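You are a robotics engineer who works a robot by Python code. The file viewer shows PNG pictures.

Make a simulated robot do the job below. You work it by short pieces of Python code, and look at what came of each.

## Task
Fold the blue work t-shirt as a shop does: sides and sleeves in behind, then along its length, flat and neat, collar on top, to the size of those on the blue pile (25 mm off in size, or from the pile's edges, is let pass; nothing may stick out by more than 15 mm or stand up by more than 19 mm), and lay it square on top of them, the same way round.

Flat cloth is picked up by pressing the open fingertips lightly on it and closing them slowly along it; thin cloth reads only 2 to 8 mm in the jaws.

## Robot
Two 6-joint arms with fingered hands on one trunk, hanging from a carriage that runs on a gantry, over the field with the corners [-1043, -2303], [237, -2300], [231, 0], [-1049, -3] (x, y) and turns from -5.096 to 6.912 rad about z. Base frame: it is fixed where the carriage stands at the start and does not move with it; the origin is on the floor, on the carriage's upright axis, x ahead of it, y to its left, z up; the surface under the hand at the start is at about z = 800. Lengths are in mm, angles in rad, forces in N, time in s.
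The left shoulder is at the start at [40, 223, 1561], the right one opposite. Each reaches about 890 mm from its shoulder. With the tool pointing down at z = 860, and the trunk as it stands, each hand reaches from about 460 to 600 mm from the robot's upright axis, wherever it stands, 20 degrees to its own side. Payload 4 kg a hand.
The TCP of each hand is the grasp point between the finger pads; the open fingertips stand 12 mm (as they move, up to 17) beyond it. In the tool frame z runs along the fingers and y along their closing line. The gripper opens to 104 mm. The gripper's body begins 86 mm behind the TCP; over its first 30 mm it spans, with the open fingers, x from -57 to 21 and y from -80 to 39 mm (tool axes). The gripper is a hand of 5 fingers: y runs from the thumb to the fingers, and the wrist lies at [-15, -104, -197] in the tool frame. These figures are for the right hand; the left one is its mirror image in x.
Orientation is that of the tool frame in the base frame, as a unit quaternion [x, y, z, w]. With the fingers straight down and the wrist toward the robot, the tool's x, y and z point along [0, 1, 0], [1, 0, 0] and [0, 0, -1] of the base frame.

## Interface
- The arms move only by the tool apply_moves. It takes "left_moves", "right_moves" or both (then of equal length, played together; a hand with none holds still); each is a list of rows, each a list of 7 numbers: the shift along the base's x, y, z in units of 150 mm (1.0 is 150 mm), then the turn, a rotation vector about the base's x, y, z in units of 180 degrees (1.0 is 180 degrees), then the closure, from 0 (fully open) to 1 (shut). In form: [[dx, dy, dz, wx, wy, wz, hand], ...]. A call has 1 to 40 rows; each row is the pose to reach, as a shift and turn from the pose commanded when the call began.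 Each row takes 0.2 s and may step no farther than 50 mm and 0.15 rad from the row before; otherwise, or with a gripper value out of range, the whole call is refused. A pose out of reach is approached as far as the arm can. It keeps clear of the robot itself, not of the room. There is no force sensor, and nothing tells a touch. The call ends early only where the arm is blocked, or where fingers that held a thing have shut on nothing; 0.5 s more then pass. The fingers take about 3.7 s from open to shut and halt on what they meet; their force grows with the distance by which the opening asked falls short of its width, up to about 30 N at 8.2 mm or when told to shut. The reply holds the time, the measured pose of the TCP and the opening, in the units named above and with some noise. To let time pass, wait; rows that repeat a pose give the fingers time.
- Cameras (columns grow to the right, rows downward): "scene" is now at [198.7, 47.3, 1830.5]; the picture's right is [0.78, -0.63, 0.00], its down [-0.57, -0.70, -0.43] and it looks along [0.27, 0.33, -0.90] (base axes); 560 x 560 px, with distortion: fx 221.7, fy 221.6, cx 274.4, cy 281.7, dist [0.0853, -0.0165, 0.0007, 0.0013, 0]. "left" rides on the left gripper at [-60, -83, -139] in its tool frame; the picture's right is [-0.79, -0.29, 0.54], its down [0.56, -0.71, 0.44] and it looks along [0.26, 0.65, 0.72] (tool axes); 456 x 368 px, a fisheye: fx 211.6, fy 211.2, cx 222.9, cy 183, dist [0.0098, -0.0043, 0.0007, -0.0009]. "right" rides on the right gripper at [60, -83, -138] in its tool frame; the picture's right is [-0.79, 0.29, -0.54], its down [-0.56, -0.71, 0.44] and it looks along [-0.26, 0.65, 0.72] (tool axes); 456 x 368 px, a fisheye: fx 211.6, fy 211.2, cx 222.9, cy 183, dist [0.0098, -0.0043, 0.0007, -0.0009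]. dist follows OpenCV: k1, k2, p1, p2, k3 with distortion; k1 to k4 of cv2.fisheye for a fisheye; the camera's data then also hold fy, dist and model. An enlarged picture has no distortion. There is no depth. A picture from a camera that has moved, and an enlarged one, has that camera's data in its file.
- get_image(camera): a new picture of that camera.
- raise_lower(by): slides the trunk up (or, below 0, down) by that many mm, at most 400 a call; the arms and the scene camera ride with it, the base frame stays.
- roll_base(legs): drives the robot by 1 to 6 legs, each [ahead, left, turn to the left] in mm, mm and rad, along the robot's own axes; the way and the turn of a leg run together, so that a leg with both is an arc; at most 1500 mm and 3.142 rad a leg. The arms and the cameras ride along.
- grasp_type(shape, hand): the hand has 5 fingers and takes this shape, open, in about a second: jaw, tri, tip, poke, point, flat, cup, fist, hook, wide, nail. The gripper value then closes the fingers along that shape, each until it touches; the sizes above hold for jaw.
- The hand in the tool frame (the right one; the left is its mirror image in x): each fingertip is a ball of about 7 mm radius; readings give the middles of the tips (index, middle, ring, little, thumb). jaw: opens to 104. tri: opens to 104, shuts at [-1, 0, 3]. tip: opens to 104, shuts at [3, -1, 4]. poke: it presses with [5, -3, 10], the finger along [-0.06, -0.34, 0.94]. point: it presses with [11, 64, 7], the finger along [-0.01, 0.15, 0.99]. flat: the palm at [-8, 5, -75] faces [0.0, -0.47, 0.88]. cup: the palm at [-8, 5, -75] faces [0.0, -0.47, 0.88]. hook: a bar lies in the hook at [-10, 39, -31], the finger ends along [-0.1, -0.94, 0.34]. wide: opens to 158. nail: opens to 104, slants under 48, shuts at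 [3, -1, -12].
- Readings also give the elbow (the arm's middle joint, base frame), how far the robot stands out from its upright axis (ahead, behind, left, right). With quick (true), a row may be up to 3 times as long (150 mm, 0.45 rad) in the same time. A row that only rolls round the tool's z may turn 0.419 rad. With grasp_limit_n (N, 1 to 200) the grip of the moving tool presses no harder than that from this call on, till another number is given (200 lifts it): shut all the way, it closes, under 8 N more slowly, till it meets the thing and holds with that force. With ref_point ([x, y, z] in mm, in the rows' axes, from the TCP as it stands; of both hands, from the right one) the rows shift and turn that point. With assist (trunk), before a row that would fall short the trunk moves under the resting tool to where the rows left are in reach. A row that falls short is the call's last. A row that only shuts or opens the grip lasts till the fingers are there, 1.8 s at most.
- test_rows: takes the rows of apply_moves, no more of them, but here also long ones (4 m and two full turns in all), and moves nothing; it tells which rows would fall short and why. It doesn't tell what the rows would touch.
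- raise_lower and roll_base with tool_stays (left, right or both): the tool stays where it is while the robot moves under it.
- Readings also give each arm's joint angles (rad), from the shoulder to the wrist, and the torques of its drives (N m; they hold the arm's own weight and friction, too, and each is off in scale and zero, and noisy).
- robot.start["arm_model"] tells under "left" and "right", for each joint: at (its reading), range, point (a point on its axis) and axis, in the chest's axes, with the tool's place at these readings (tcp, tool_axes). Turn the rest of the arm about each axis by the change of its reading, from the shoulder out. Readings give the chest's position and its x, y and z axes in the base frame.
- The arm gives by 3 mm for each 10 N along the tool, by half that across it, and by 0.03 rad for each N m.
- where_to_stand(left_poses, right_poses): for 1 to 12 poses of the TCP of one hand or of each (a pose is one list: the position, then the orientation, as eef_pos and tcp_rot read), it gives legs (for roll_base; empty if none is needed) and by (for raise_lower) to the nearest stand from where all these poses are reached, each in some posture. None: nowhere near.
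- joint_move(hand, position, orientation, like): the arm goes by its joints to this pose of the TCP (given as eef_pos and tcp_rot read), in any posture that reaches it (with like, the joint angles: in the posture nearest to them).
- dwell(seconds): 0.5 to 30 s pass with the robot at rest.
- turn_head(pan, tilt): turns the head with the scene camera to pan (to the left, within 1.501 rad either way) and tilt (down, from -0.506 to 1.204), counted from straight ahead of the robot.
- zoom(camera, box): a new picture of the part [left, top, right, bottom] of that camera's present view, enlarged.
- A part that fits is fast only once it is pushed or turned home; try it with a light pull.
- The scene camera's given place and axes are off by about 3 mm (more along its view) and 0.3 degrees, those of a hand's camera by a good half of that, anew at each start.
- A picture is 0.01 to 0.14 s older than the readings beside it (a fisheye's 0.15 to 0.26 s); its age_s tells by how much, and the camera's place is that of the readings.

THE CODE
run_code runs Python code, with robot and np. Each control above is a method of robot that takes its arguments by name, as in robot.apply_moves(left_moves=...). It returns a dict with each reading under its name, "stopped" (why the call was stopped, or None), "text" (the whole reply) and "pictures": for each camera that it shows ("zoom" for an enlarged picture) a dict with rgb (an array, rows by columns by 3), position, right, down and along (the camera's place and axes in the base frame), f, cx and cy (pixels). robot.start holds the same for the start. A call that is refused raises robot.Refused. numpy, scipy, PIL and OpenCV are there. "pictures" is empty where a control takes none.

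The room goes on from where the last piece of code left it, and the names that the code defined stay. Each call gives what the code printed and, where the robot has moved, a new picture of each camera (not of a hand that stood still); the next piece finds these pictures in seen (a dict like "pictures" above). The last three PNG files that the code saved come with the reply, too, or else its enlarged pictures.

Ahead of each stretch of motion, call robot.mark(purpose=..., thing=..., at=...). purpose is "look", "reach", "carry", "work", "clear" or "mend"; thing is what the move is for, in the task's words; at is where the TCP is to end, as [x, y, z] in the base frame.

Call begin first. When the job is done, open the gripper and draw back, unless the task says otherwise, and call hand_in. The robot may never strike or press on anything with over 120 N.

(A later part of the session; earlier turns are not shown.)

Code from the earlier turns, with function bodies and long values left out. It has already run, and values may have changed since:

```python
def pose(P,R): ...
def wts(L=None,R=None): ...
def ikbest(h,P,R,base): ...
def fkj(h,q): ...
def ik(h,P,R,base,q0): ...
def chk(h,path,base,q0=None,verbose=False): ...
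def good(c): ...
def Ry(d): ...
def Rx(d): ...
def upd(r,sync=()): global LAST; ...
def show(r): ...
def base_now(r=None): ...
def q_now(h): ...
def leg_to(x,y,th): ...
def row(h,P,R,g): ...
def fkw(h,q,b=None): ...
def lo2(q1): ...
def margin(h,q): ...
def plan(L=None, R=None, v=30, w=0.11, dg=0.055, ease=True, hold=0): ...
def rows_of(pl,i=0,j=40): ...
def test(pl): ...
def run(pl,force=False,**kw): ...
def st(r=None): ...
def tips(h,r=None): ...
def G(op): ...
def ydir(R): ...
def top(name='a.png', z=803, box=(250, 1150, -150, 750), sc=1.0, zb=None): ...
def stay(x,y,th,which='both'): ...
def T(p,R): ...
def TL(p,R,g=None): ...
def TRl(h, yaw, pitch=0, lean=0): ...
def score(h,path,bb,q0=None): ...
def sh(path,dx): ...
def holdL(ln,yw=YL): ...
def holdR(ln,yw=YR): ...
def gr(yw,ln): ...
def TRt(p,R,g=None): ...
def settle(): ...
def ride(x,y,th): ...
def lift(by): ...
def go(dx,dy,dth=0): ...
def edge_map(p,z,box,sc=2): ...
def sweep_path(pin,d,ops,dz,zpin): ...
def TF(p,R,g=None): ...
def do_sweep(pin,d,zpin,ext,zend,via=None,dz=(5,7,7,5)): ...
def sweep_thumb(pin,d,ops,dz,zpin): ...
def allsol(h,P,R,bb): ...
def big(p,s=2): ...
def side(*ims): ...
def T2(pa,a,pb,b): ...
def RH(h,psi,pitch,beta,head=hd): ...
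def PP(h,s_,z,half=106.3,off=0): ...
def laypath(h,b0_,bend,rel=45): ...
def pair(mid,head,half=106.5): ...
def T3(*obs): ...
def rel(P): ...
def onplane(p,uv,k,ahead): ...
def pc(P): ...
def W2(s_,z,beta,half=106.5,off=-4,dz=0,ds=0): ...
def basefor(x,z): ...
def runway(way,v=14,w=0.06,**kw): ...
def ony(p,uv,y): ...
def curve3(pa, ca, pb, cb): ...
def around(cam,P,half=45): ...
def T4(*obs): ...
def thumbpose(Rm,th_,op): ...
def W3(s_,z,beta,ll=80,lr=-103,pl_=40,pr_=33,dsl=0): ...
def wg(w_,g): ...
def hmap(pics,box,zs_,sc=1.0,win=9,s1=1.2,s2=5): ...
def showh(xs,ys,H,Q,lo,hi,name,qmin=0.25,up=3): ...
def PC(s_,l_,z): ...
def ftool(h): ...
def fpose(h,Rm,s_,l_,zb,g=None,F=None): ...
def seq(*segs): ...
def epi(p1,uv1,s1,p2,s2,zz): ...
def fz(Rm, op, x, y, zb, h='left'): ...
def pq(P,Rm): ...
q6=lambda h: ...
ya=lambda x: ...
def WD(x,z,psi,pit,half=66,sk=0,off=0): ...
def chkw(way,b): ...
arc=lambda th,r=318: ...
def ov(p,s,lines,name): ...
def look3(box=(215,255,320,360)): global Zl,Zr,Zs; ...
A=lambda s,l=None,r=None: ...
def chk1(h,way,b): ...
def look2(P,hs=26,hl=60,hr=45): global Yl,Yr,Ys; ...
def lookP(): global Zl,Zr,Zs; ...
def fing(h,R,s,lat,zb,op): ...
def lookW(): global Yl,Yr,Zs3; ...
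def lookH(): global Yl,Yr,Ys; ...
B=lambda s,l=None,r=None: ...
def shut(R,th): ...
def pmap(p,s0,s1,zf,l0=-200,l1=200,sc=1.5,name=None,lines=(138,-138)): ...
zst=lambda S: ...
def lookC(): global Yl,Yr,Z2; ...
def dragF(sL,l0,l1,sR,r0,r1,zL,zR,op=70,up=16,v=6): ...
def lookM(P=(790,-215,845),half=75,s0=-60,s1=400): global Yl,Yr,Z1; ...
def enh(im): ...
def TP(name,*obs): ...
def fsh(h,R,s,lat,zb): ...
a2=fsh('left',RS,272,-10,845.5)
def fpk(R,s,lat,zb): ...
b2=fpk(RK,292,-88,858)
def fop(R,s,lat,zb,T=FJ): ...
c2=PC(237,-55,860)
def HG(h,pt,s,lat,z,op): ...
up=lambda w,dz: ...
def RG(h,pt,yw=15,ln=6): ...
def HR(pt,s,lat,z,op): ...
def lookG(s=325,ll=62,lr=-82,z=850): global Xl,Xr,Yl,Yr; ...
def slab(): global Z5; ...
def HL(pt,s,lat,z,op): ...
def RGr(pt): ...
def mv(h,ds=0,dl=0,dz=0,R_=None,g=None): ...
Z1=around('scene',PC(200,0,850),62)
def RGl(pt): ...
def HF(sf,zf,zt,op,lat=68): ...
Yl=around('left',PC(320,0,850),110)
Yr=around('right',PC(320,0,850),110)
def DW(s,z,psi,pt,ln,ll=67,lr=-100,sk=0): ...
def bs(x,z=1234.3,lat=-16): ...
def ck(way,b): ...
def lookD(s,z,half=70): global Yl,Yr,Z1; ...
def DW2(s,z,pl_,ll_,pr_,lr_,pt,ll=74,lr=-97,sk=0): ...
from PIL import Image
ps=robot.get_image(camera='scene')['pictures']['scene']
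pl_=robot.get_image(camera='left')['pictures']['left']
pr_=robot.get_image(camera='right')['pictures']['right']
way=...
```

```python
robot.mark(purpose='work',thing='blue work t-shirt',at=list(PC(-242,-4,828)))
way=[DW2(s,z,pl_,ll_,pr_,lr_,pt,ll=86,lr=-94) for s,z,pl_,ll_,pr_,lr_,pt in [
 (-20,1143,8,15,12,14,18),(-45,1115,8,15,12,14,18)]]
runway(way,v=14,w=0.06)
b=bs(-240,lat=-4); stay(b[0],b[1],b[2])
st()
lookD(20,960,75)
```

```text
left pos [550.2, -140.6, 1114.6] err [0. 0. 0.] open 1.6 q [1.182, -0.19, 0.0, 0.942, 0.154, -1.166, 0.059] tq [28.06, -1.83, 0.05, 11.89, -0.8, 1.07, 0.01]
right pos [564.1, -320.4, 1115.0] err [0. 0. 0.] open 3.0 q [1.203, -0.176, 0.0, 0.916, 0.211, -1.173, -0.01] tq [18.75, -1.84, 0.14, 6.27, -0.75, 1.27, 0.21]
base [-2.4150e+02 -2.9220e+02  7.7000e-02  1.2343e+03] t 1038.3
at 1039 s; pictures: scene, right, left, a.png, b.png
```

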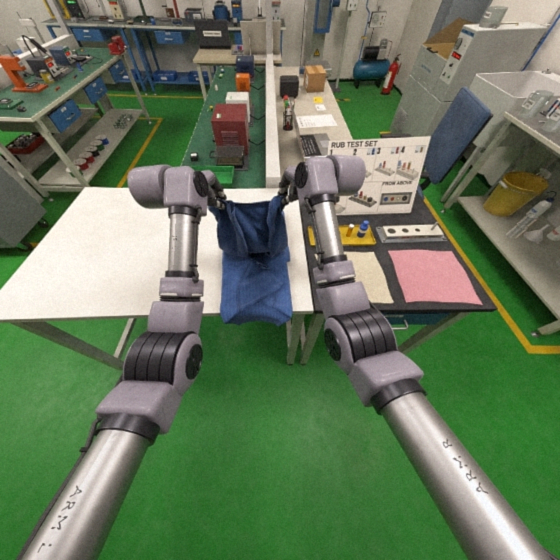

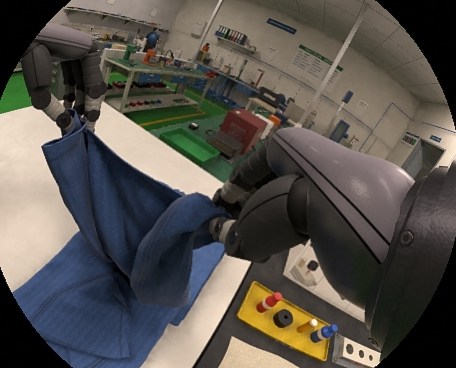

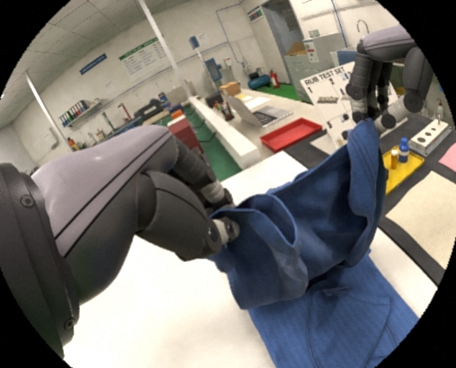

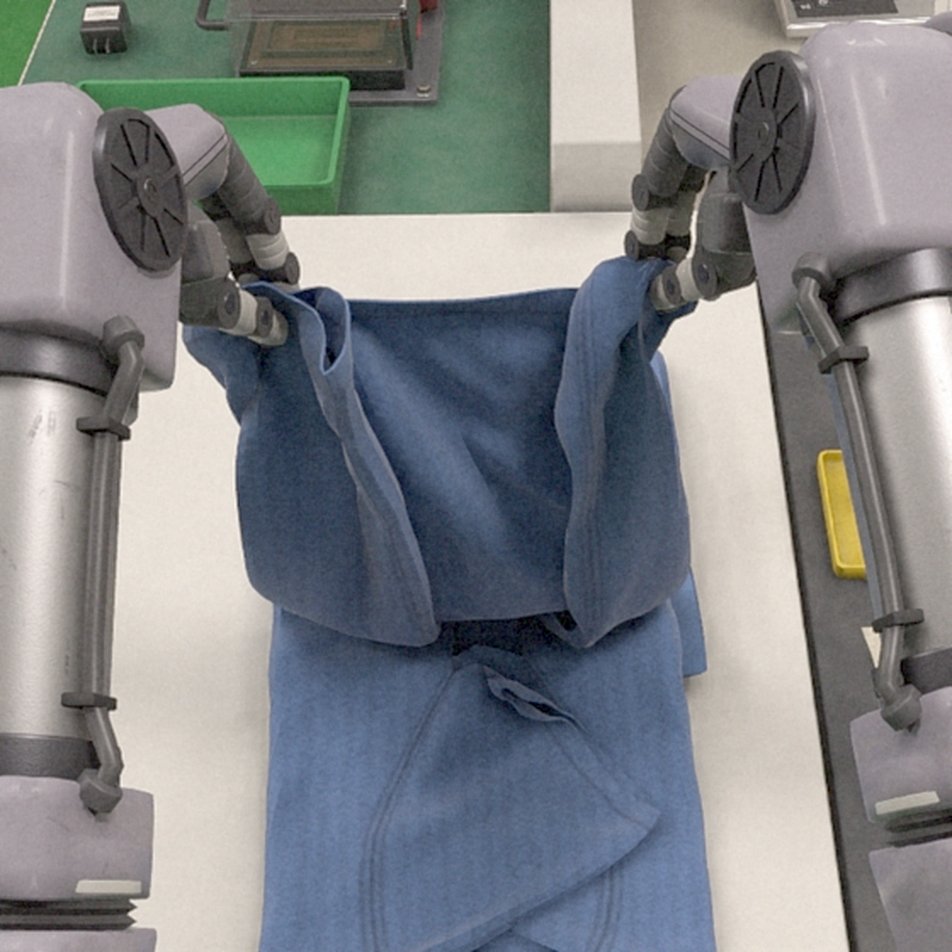

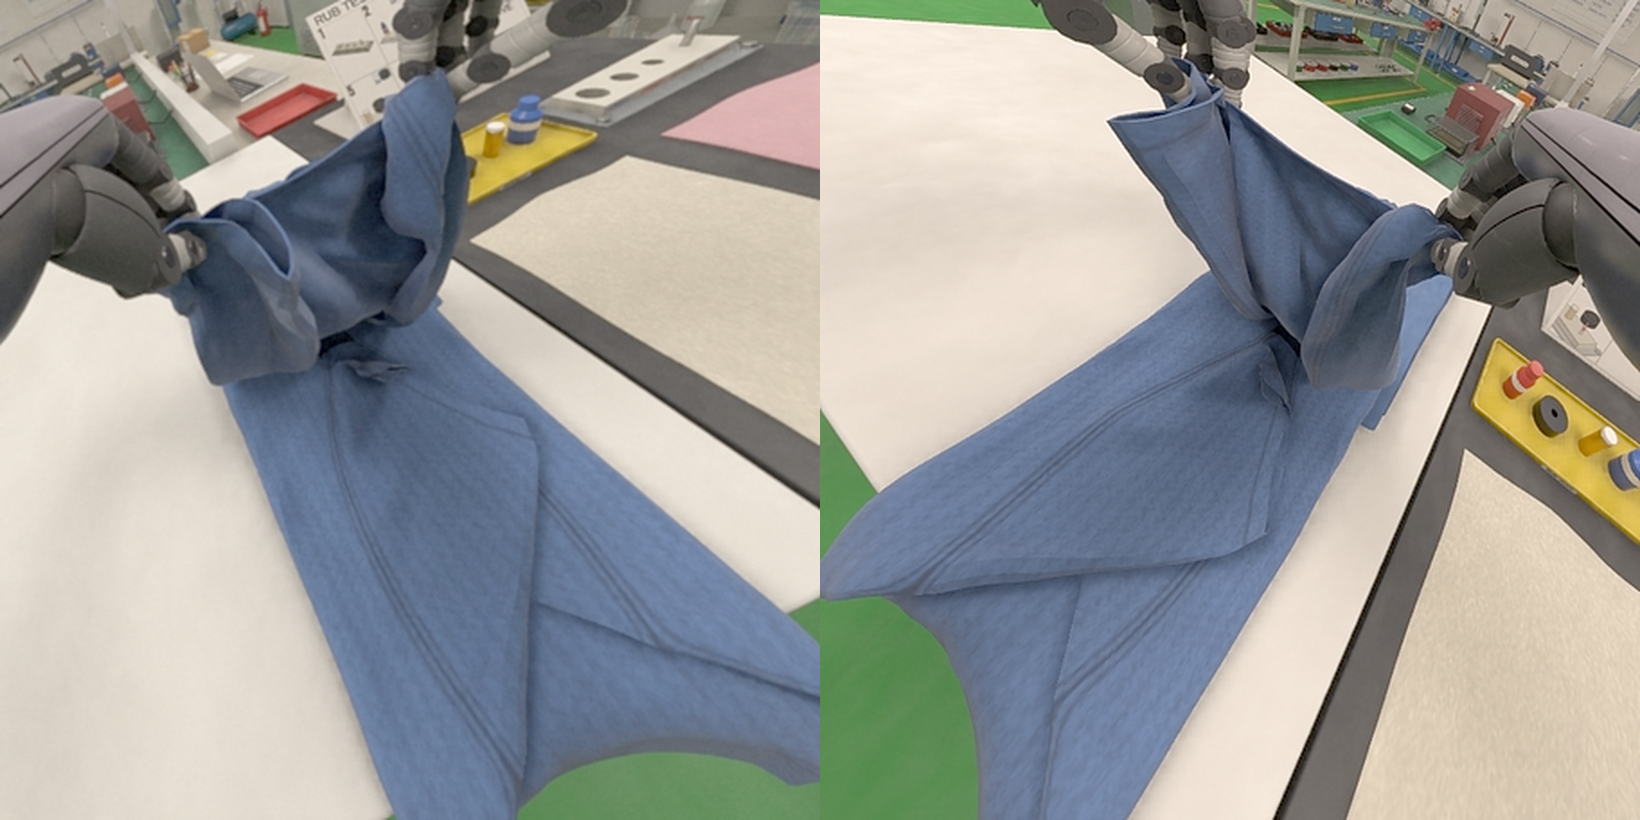

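```python
way=[DW2(s,z,pl_,ll_,pr_,lr_,pt,ll=86,lr=-94) for s,z,pl_,ll_,pr_,lr_,pt in [
 (-76,1072,10,15,12,14,18),(-115,1018,10,15,12,14,20)]]
runway(way,v=14,w=0.06)
st()
lookD(-30,920,75)
```

```text
left pos [483.4, -147.8, 1019.0] err [0.5 0.1 1. ] open 1.6 q [0.801, -0.234, 0.0, 1.377, 0.133, -1.21, -0.03] tq [24.95, -2.73, 0.12, 10.35, -0.45, 1.09, 0.01]
right pos [496.5, -327.7, 1018.4] err [ 0.1 -0.3  0.4] open 3.0 q [0.803, -0.222, 0.0, 1.377, 0.159, -1.22, -0.061] tq [15.34, -3.24, -0.26, 6.32, -0.39, 1.02, 0.09]
base [-2.4110e+02 -2.9230e+02  7.7000e-02  1.2343e+03] t 1041.7
at 1043 s; pictures: scene, right, left, a.png, b.png
```

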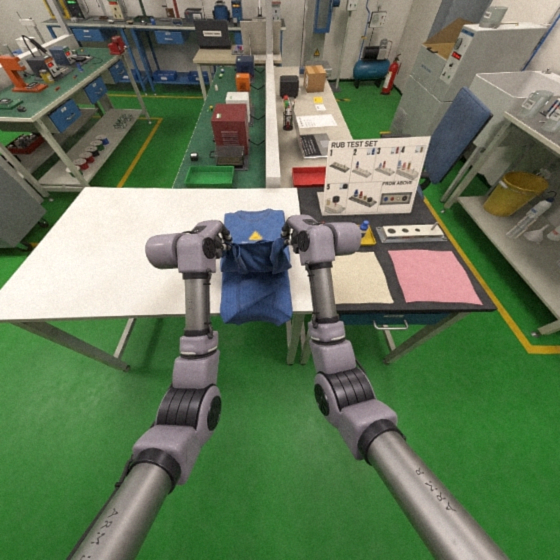

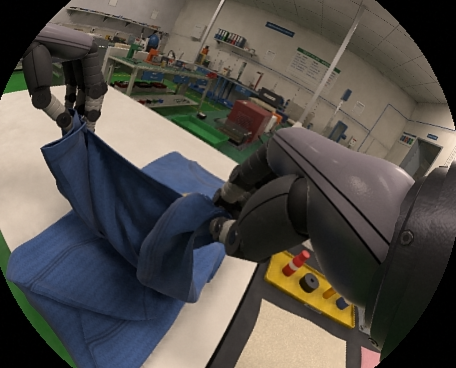

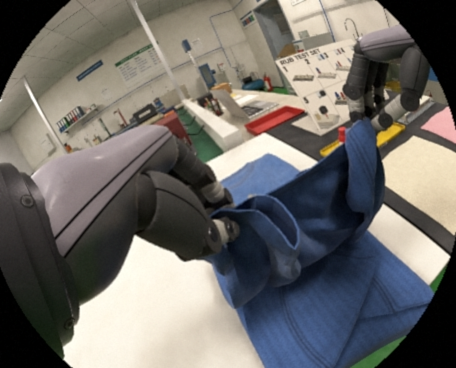

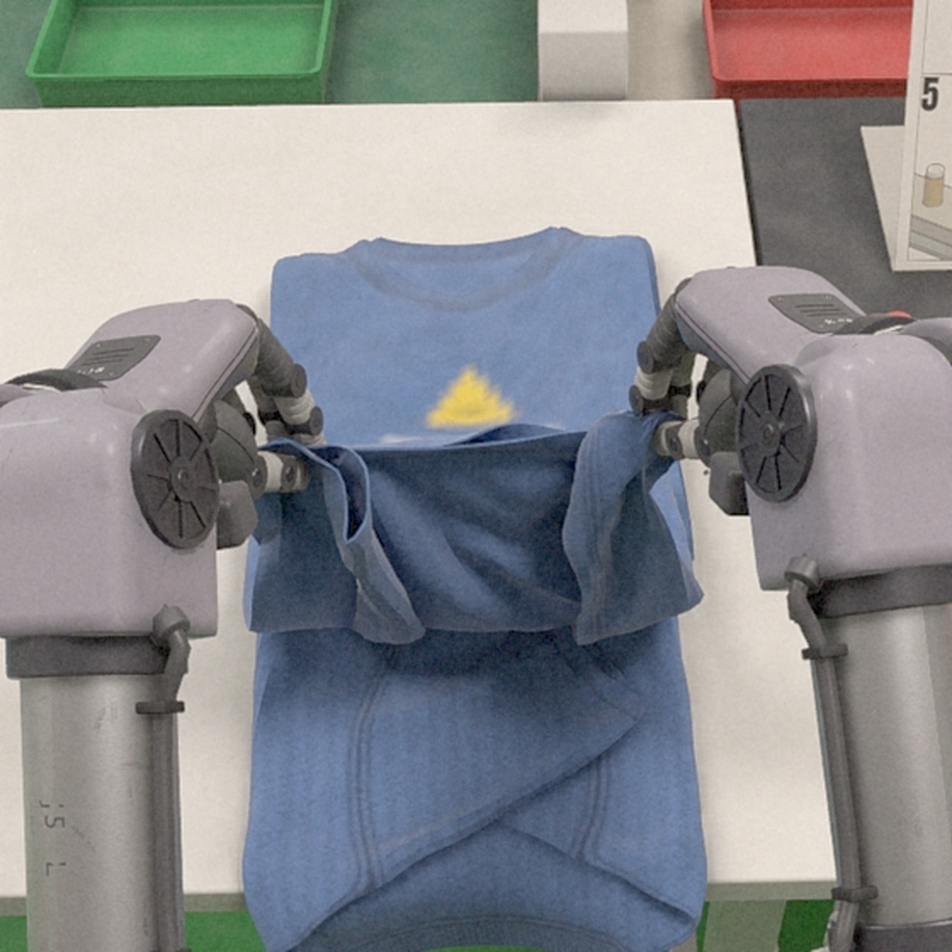

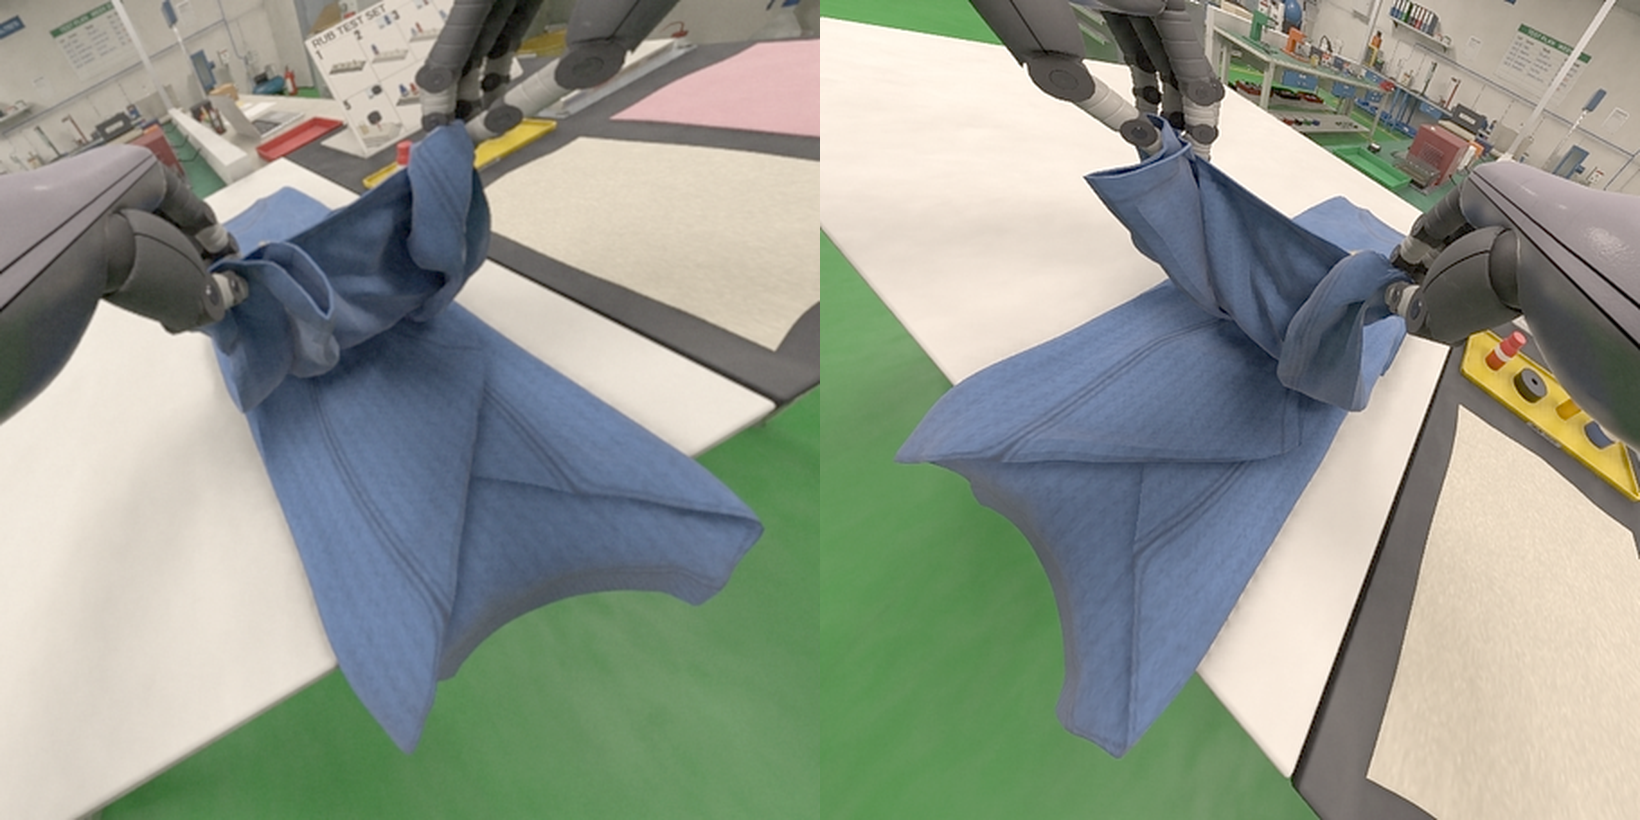

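```python
way=[DW2(s,z,pl_,ll_,pr_,lr_,pt,ll=86,lr=-94) for s,z,pl_,ll_,pr_,lr_,pt in [
 (-148,972,12,14,14,14,22),(-180,928,14,12,16,12,28)]]
runway(way,v=14,w=0.06)
st()
lookD(-80,870,70)
```

```text
NOT RUN ["left hand would fall short: row 8, 9 (row 8: the arm would meet the robot's body; short by 6.0 mm and 0.017 rad; another posture of the arm reaches the last pose; with assist the robot looks for a place from which the rows are in reach)"]
Traceback (most recent call last):
  File "code430", line 3, in <module>
    runway(way,v=14,w=0.06)
    ~~~~~~^^^^^^^^^^^^^^^^^
  File "code142", line 2, in runway
    pl=plan(L=[w_[0] for w_ in way],R=[w_[1] for w_ in way],v=v,w=w,**kw); return run(pl)
                                                                                  ~~~^^^^
  File "code19", line 37, in run
    print('NOT RUN',t);raise RuntimeError('short')
                       ^^^^^^^^^^^^^^^^^^^^^^^^^^^
RuntimeError: short
at 1043 s; pictures: scene
```

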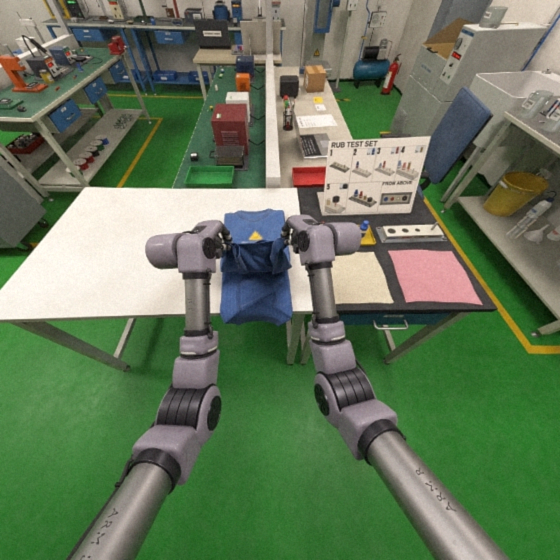

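```python
def mk(lst,ll=86,lr=-94): return [DW2(s,z,a,b_,c,d,pt,ll=ll,lr=lr) for s,z,a,b_,c,d,pt in lst]
wayA=mk([(-148,972,15,15,15,14,24),(-180,928,20,14,20,13,32),(-208,885,24,12,24,12,42),(-232,848,26,10,26,10,52),(-242,828,26,8,26,8,60)])
for x in (-241,-300,-340):
    b=bs(x,lat=-4); print(x); ck(wayA,b)
print(test(plan(L=[w[0] for w in wayA],R=[w[1] for w in wayA],v=14,w=0.06)))
```

```text
-241
left (-148,972) e0 q1 0.62 q2 -0.21 q4 1.53 q6 -1.16 | (-180,928) e0 q1 0.44 q2 -0.17 q4 1.65 q6 -1.02 | (-208,885) e0 q1 0.27 q2 -0.12 q4 1.69 q6 -0.82 | (-232,848) e0 q1 0.15 q2 -0.04 q4 1.65 q6 -0.64 | (-242,828) e0 q1 0.12 q2 0.02 q4 1.55 q6 -0.56
right (-148,972) e0 q1 0.62 q2 -0.22 q4 1.53 q6 -1.15 | (-180,928) e0 q1 0.43 q2 -0.18 q4 1.65 q6 -1.01 | (-208,885) e0 q1 0.27 q2 -0.12 q4 1.69 q6 -0.82 | (-232,848) e0 q1 0.15 q2 -0.05 q4 1.65 q6 -0.64 | (-242,828) e0 q1 0.12 q2 0.02 q4 1.55 q6 -0.56
-300
left (-148,972) e0 q1 0.80 q2 -0.17 q4 1.22 q6 -1.01 | (-180,928) e0 q1 0.61 q2 -0.14 q4 1.37 q6 -0.91 | (-208,885) e0 q1 0.45 q2 -0.09 q4 1.43 q6 -0.75 | (-232,848) e0 q1 0.34 q2 -0.03 q4 1.41 q6 -0.61 | (-242,828) e0 q1 0.31 q2 0.03 q4 1.29 q6 -0.58
right (-148,972) e0 q1 0.79 q2 -0.18 q4 1.22 q6 -1.01 | (-180,928) e0 q1 0.60 q2 -0.15 q4 1.37 q6 -0.90 | (-208,885) e0 q1 0.45 q2 -0.09 q4 1.43 q6 -0.75 | (-232,848) e0 q1 0.34 q2 -0.03 q4 1.41 q6 -0.61 | (-242,828) e0 q1 0.31 q2 0.03 q4 1.29 q6 -0.58
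-340
left (-148,972) e0 q1 0.95 q2 -0.15 q4 0.93 q6 -0.88 | (-180,928) e0 q1 0.75 q2 -0.12 q4 1.13 q6 -0.82 | (-208,885) e0 q1 0.58 q2 -0.07 q4 1.22 q6 -0.69 | (-232,848) e0 q1 0.48 q2 -0.01 q4 1.19 q6 -0.60 | (-242,828) e0 q1 0.47 q2 0.04 q4 1.05 q6 -0.61
right (-148,972) e0 q1 0.95 q2 -0.15 q4 0.93 q6 -0.88 | (-180,928) e0 q1 0.74 q2 -0.12 q4 1.14 q6 -0.81 | (-208,885) e0 q1 0.58 q2 -0.07 q4 1.22 q6 -0.69 | (-232,848) e0 q1 0.48 q2 -0.01 q4 1.19 q6 -0.60 | (-242,828) e0 q1 0.47 q2 0.04 q4 1.05 q6 -0.61
['every row is in reach']
at 1043 s; pictures: scene
```

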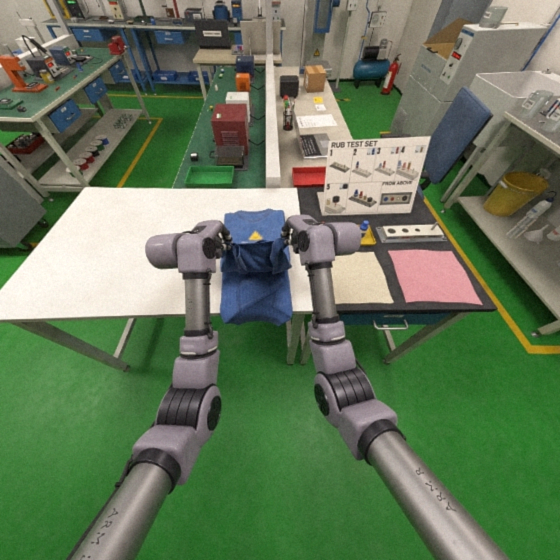

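```python
wayB=mk([(-148,972,12,15,13,14,22),(-180,928,14,15,15,14,28),(-208,885,16,14,17,13,40),(-232,848,18,12,19,11,52),(-242,828,20,8,20,8,60)])
b=bs(-315,lat=-4); ck([mk([(-115,1018,10,15,12,14,20)])[0]]+wayB,b)
stay(b[0],b[1],b[2])
print(test(plan(L=[w[0] for w in wayB],R=[w[1] for w in wayB],v=14,w=0.06)))
runway(wayB[:2],v=14,w=0.06)
st()
lookD(-80,870,70)
```

```text
left (-115,1018) e0 q1 1.05 q2 -0.18 q4 0.89 q6 -0.96 | (-148,972) e0 q1 0.85 q2 -0.18 q4 1.11 q6 -0.98 | (-180,928) e0 q1 0.66 q2 -0.18 q4 1.29 q6 -0.89 | (-208,885) e0 q1 0.47 q2 -0.15 q4 1.39 q6 -0.67 | (-232,848) e0 q1 0.34 q2 -0.08 q4 1.39 q6 -0.49 | (-242,828) e0 q1 0.32 q2 -0.01 q4 1.28 q6 -0.47
right (-115,1018) e0 q1 1.06 q2 -0.17 q4 0.88 q6 -0.97 | (-148,972) e0 q1 0.86 q2 -0.18 q4 1.11 q6 -0.98 | (-180,928) e0 q1 0.66 q2 -0.18 q4 1.29 q6 -0.89 | (-208,885) e0 q1 0.47 q2 -0.15 q4 1.39 q6 -0.67 | (-232,848) e0 q1 0.34 q2 -0.08 q4 1.39 q6 -0.50 | (-242,828) e0 q1 0.32 q2 -0.01 q4 1.28 q6 -0.47
['every row is in reach']
left pos [418.8, -152.8, 929.0] err [ 0.7 -0.1  1. ] open 1.6 q [0.66, -0.18, 0.0, 1.29, 0.339, -0.895, -0.25] tq [23.16, -2.82, 0.12, 12.24, -0.42, 0.9, 0.04]
right pos [432.0, -331.9, 928.4] err [0.4 0.3 0.4] open 2.8 q [0.66, -0.178, 0.0, 1.293, 0.342, -0.899, -0.267] tq [15.72, -3.74, -0.17, 6.6, -0.37, 0.84, 0.14]
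base [-3.1310e+02 -2.9790e+02  7.7000e-02  1.2343e+03] t 1046.9
at 1047 s; pictures: scene, right, left, a.png, b.png
```

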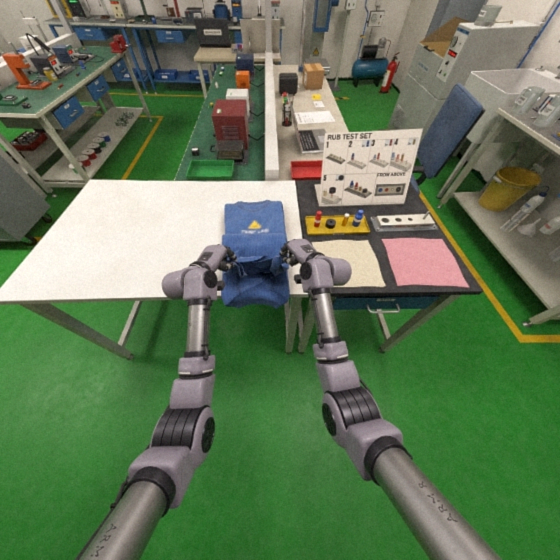

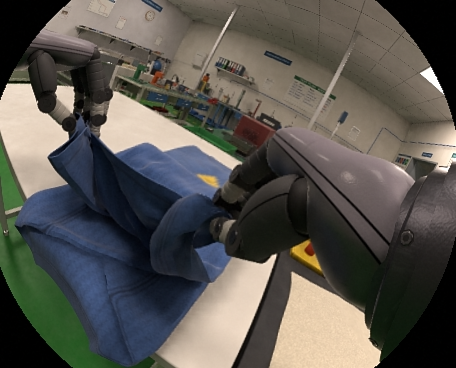

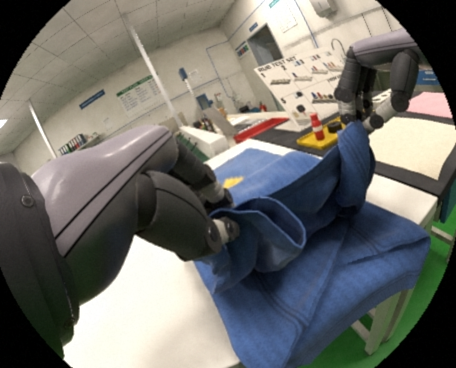

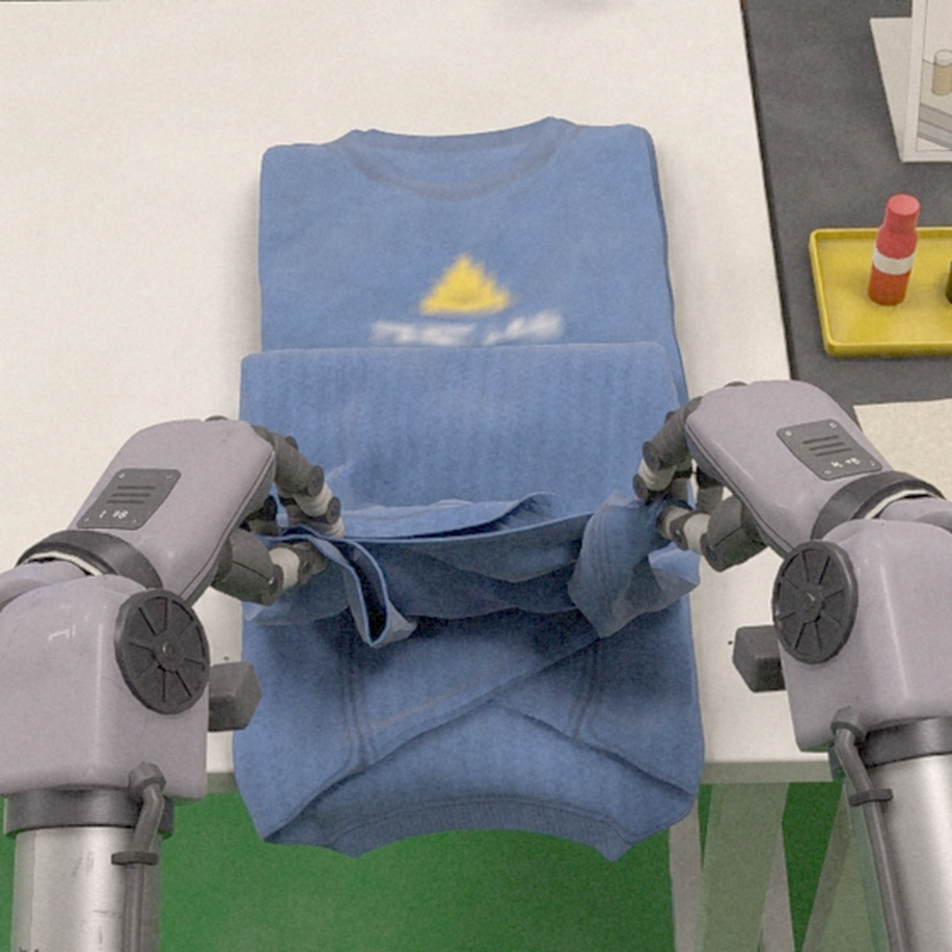

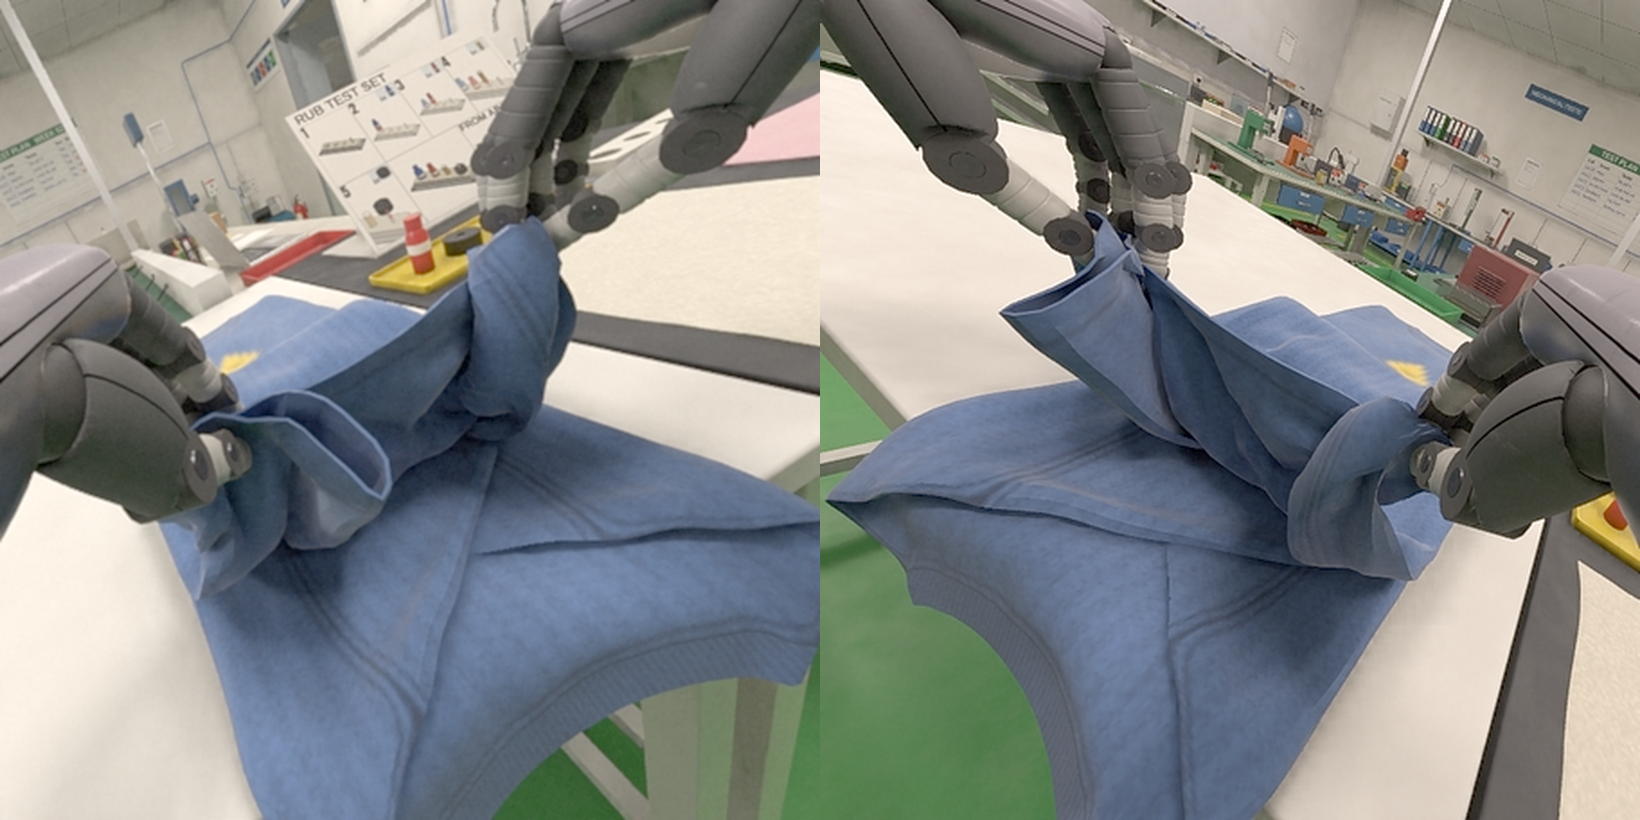

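```python
p=around('scene',PC(0,0,850),45)
im=pmap(p,-150,200,lambda s: 852+0*s,sc=2.2) if False else None
import types
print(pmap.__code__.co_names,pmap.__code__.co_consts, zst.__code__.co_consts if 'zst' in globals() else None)
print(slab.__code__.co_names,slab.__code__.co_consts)
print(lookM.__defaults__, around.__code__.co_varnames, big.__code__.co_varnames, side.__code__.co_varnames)
```

```text
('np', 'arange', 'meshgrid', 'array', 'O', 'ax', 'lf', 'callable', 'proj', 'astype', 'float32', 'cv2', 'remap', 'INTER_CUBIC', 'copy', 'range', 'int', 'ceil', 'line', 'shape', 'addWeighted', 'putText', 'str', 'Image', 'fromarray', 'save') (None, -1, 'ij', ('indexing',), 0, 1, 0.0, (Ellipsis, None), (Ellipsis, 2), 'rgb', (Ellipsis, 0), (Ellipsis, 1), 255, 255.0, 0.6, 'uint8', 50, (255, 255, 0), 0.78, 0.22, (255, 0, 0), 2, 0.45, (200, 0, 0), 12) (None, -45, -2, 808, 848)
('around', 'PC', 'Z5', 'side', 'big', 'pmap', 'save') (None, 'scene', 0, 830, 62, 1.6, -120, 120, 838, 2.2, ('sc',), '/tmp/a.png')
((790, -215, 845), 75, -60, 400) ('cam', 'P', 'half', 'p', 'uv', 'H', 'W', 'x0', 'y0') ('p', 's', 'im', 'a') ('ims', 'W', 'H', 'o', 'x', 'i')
at 1047 s; pictures: 2392_zoom.png
```

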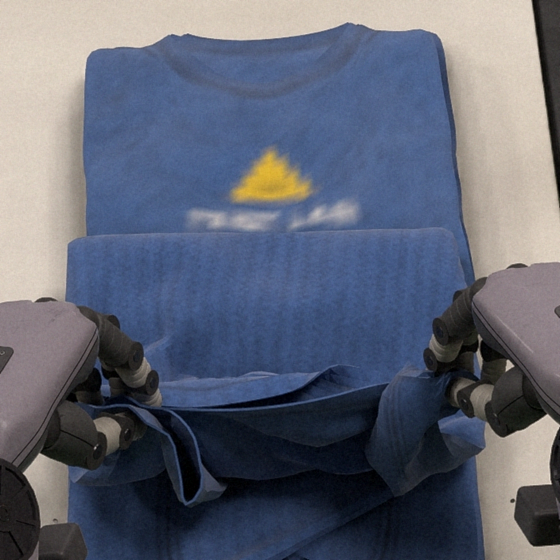

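```python
im=pmap(p,-100,360,858,sc=2.2); im.save('/tmp/a.png')
```

```text
at 1047 s; pictures: a.png
```

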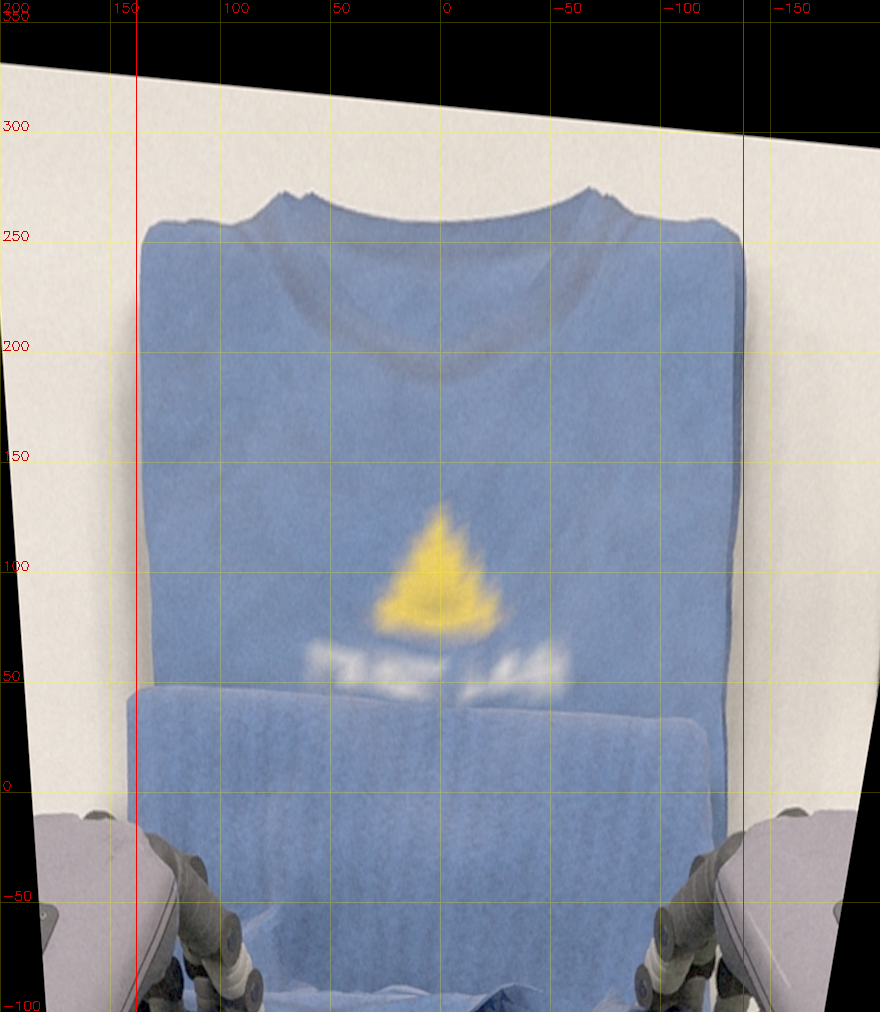

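```python
way=mk([(-205,898,16,14,17,13,36),(-228,868,17,13,18,12,46)])
runway(way,v=12,w=0.06)
st()
lookD(-130,840,55)
```

```text
left pos [371.1, -156.4, 868.3] err [ 0.9 -0.1  0.3] open 1.4 q [0.368, -0.131, 0.0, 1.449, 0.815, -0.576, -0.747] tq [19.89, -2.02, 0.13, 11.75, -0.04, 0.62, 0.1]
right pos [384.4, -336.6, 868.3] err [ 0.7 -0.8  0.3] open 2.8 q [0.367, -0.126, 0.0, 1.454, 0.812, -0.585, -0.759] tq [12.89, -2.79, -0.53, 6.43, 0.08, 0.73, 0.17]
base [-3.1320e+02 -2.9800e+02  7.7000e-02  1.2343e+03] t 1049.5
at 1050 s; pictures: scene, right, left, a.png, b.png
```

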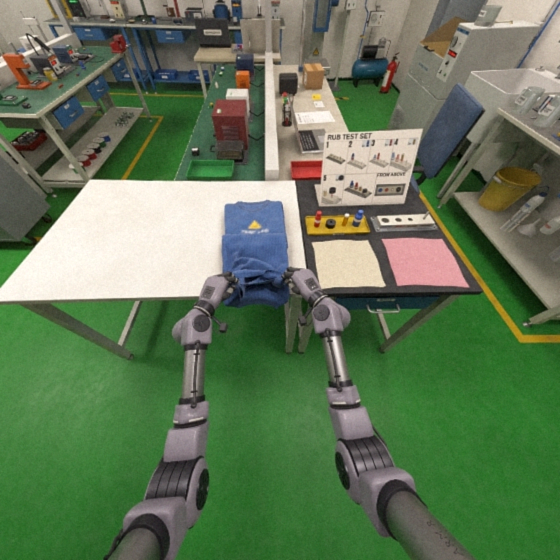

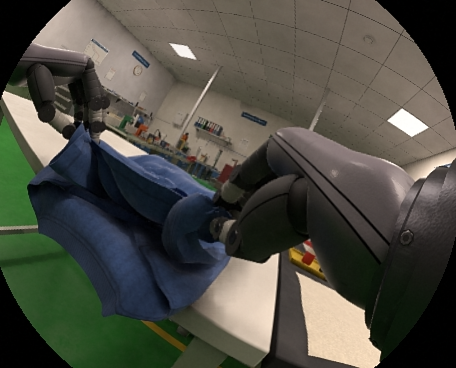

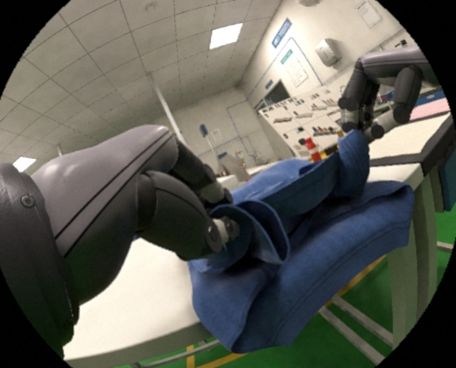

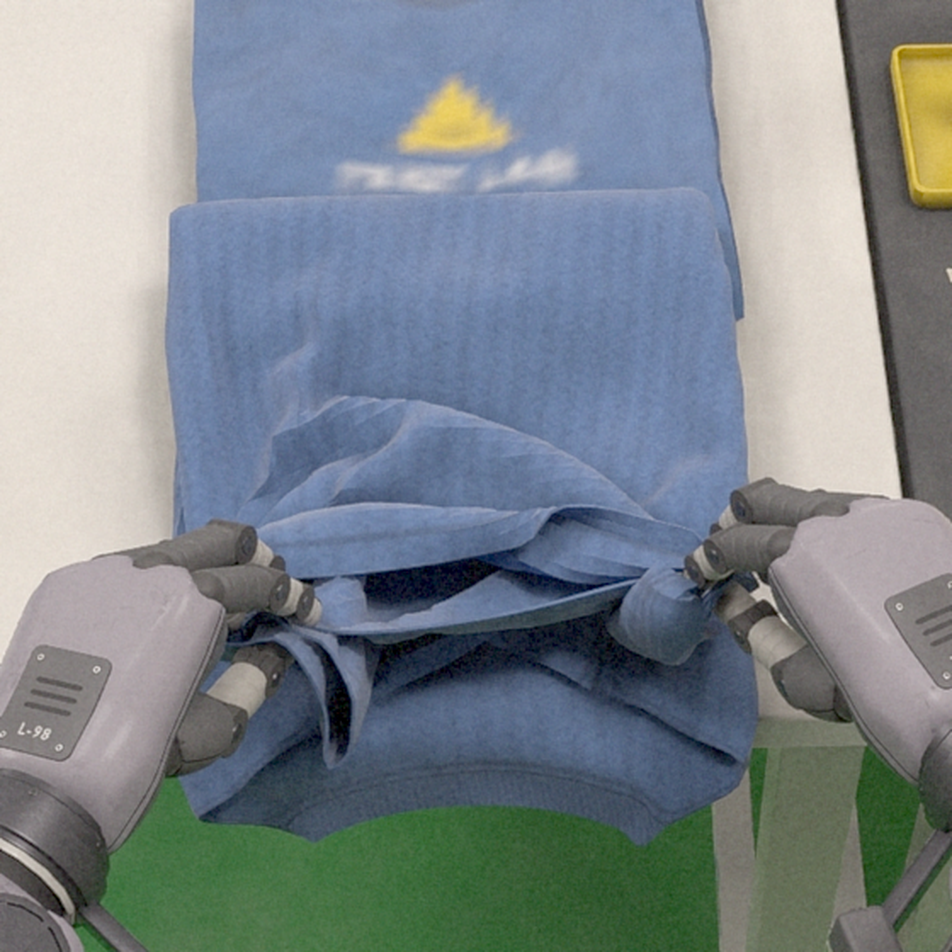

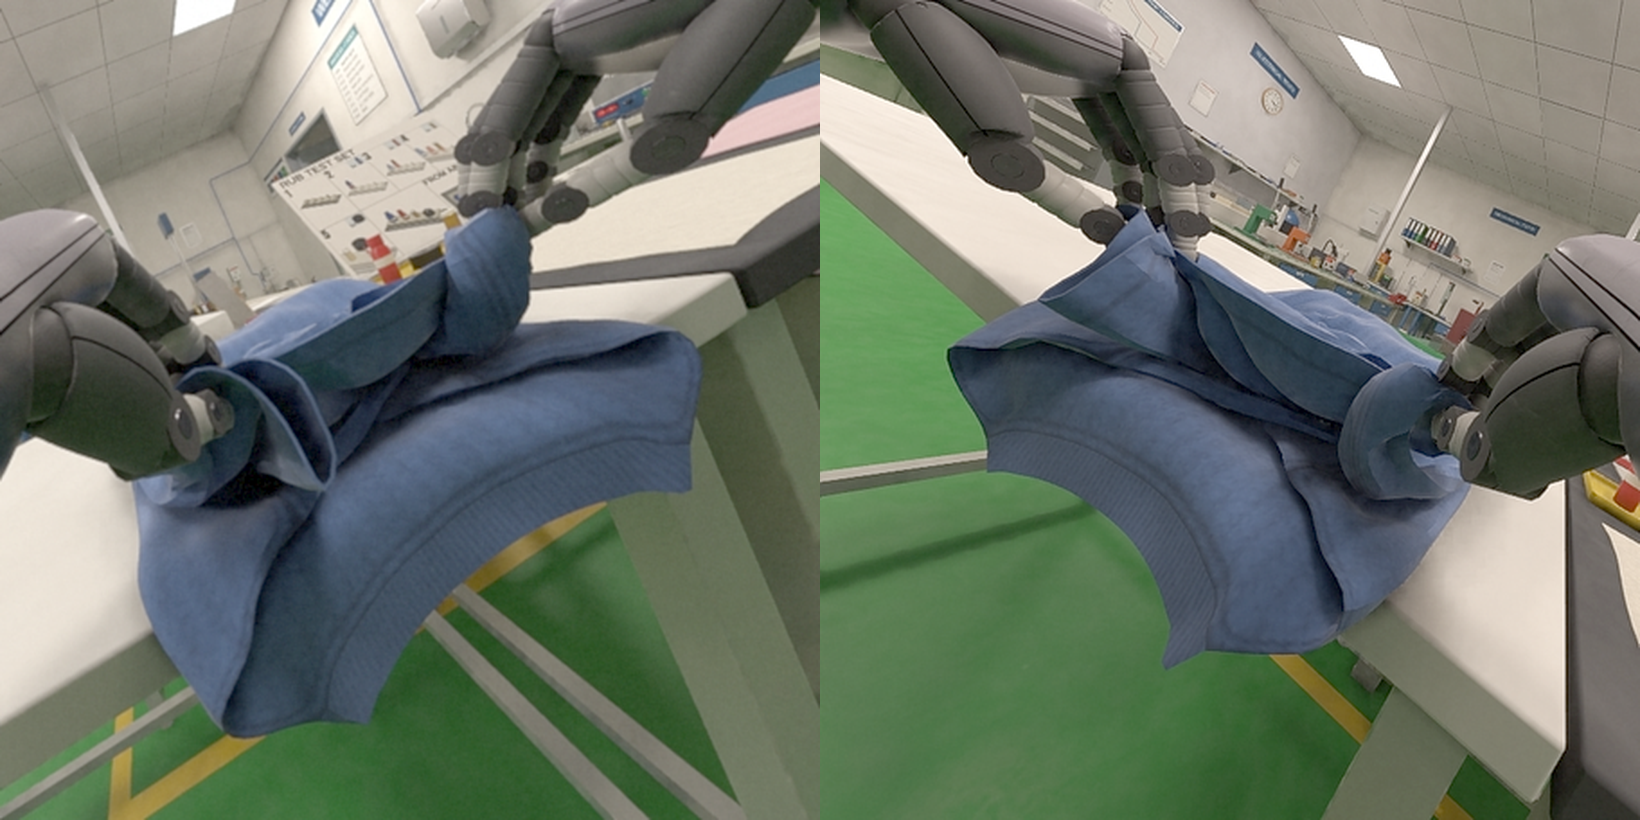

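```python
print(TP('tail tip',(Z1,(332,765),1.7),(Yl,(327,487),1.8),(Yr,(220,298),1.8)))
print(TP('L shoulder corner',(Z1,(203,820),1.7),(Yl,(228,733),1.8),(Yr,(128,348),1.8)))
print(TP('L collar tip',(Z1,(316,841),1.7),(Yl,(370,722),1.8),(Yr,(168,470),1.8)))
print(TP('R collar tip',(Z1,(643,846),1.7),(Yl,(691,490),1.8),(Yr,(345,668),1.8)))
print(TP('R shoulder corner',(Z1,(748,775),1.7),(Yl,(697,345),1.8),(Yr,(525,615),1.8)))
print(TP('R loop',(Z1,(676,662),1.7),(Yl,(480,355),1.8),(Yr,(545,492),1.8)))
```

```text
tail tip base [ 325.4 -176.2  839.5] pile [-274.2   69.6  839.5] e 2.8
[ 325.4 -176.2  839.5]
L shoulder corner base [ 333.5 -112.3  782.2] pile [-261.3  132.7  782.2] e 5.6
[ 333.5 -112.3  782.2]
L collar tip base [ 345.1 -155.4  739.9] pile [-253.    88.8  739.9] e 2.3
[ 345.1 -155.4  739.9]
R collar tip base [ 327.5 -303.4  763.3] pile [-281.6  -57.4  763.3] e 2.2
[ 327.5 -303.4  763.3]
R shoulder corner base [ 339.3 -346.8  804.8] pile [-273.1 -101.6  804.8] e 6.8
[ 339.3 -346.8  804.8]
R loop base [ 400.9 -313.6  810.6] pile [-209.2  -73.1  810.6] e 9.0
[ 400.9 -313.6  810.6]
at 1050 s; pictures: none, as the robot has not moved
```

```python
PR=PC(-215,-85,850); PL=PC(-235,80,850)
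a=around('scene',PR,22); b_=around('left',PR,40); c=around('right',PR,75)
side([big(a,1.2),big(b_,1.4),big(c,1.4)]).save('/tmp/a.png')
a2=around('scene',PL,22); b2=around('left',PL,75); c2=around('right',PL,40)
side([big(a2,1.2),big(b2,1.4),big(c2,1.4)]).save('/tmp/b.png')
```

```text
Traceback (most recent call last):
  File "code437", line 3, in <module>
    side([big(a,1.2),big(b_,1.4),big(c,1.4)]).save('/tmp/a.png')
    ~~~~^^^^^^^^^^^^^^^^^^^^^^^^^^^^^^^^^^^^^
  File "code119", line 7, in side
    W=sum(i.width for i in ims); H=max(i.height for i in ims); o=Image.new('RGB',(W,H)); x=0
  File "code119", line 7, in <genexpr>
    W=sum(i.width for i in ims); H=max(i.height for i in ims); o=Image.new('RGB',(W,H)); x=0
          ^^^^^^^
AttributeError: 'list' object has no attribute 'width'
at 1050 s; pictures: 2403_zoom.png, 2405_zoom.png, 2407_zoom.png
```

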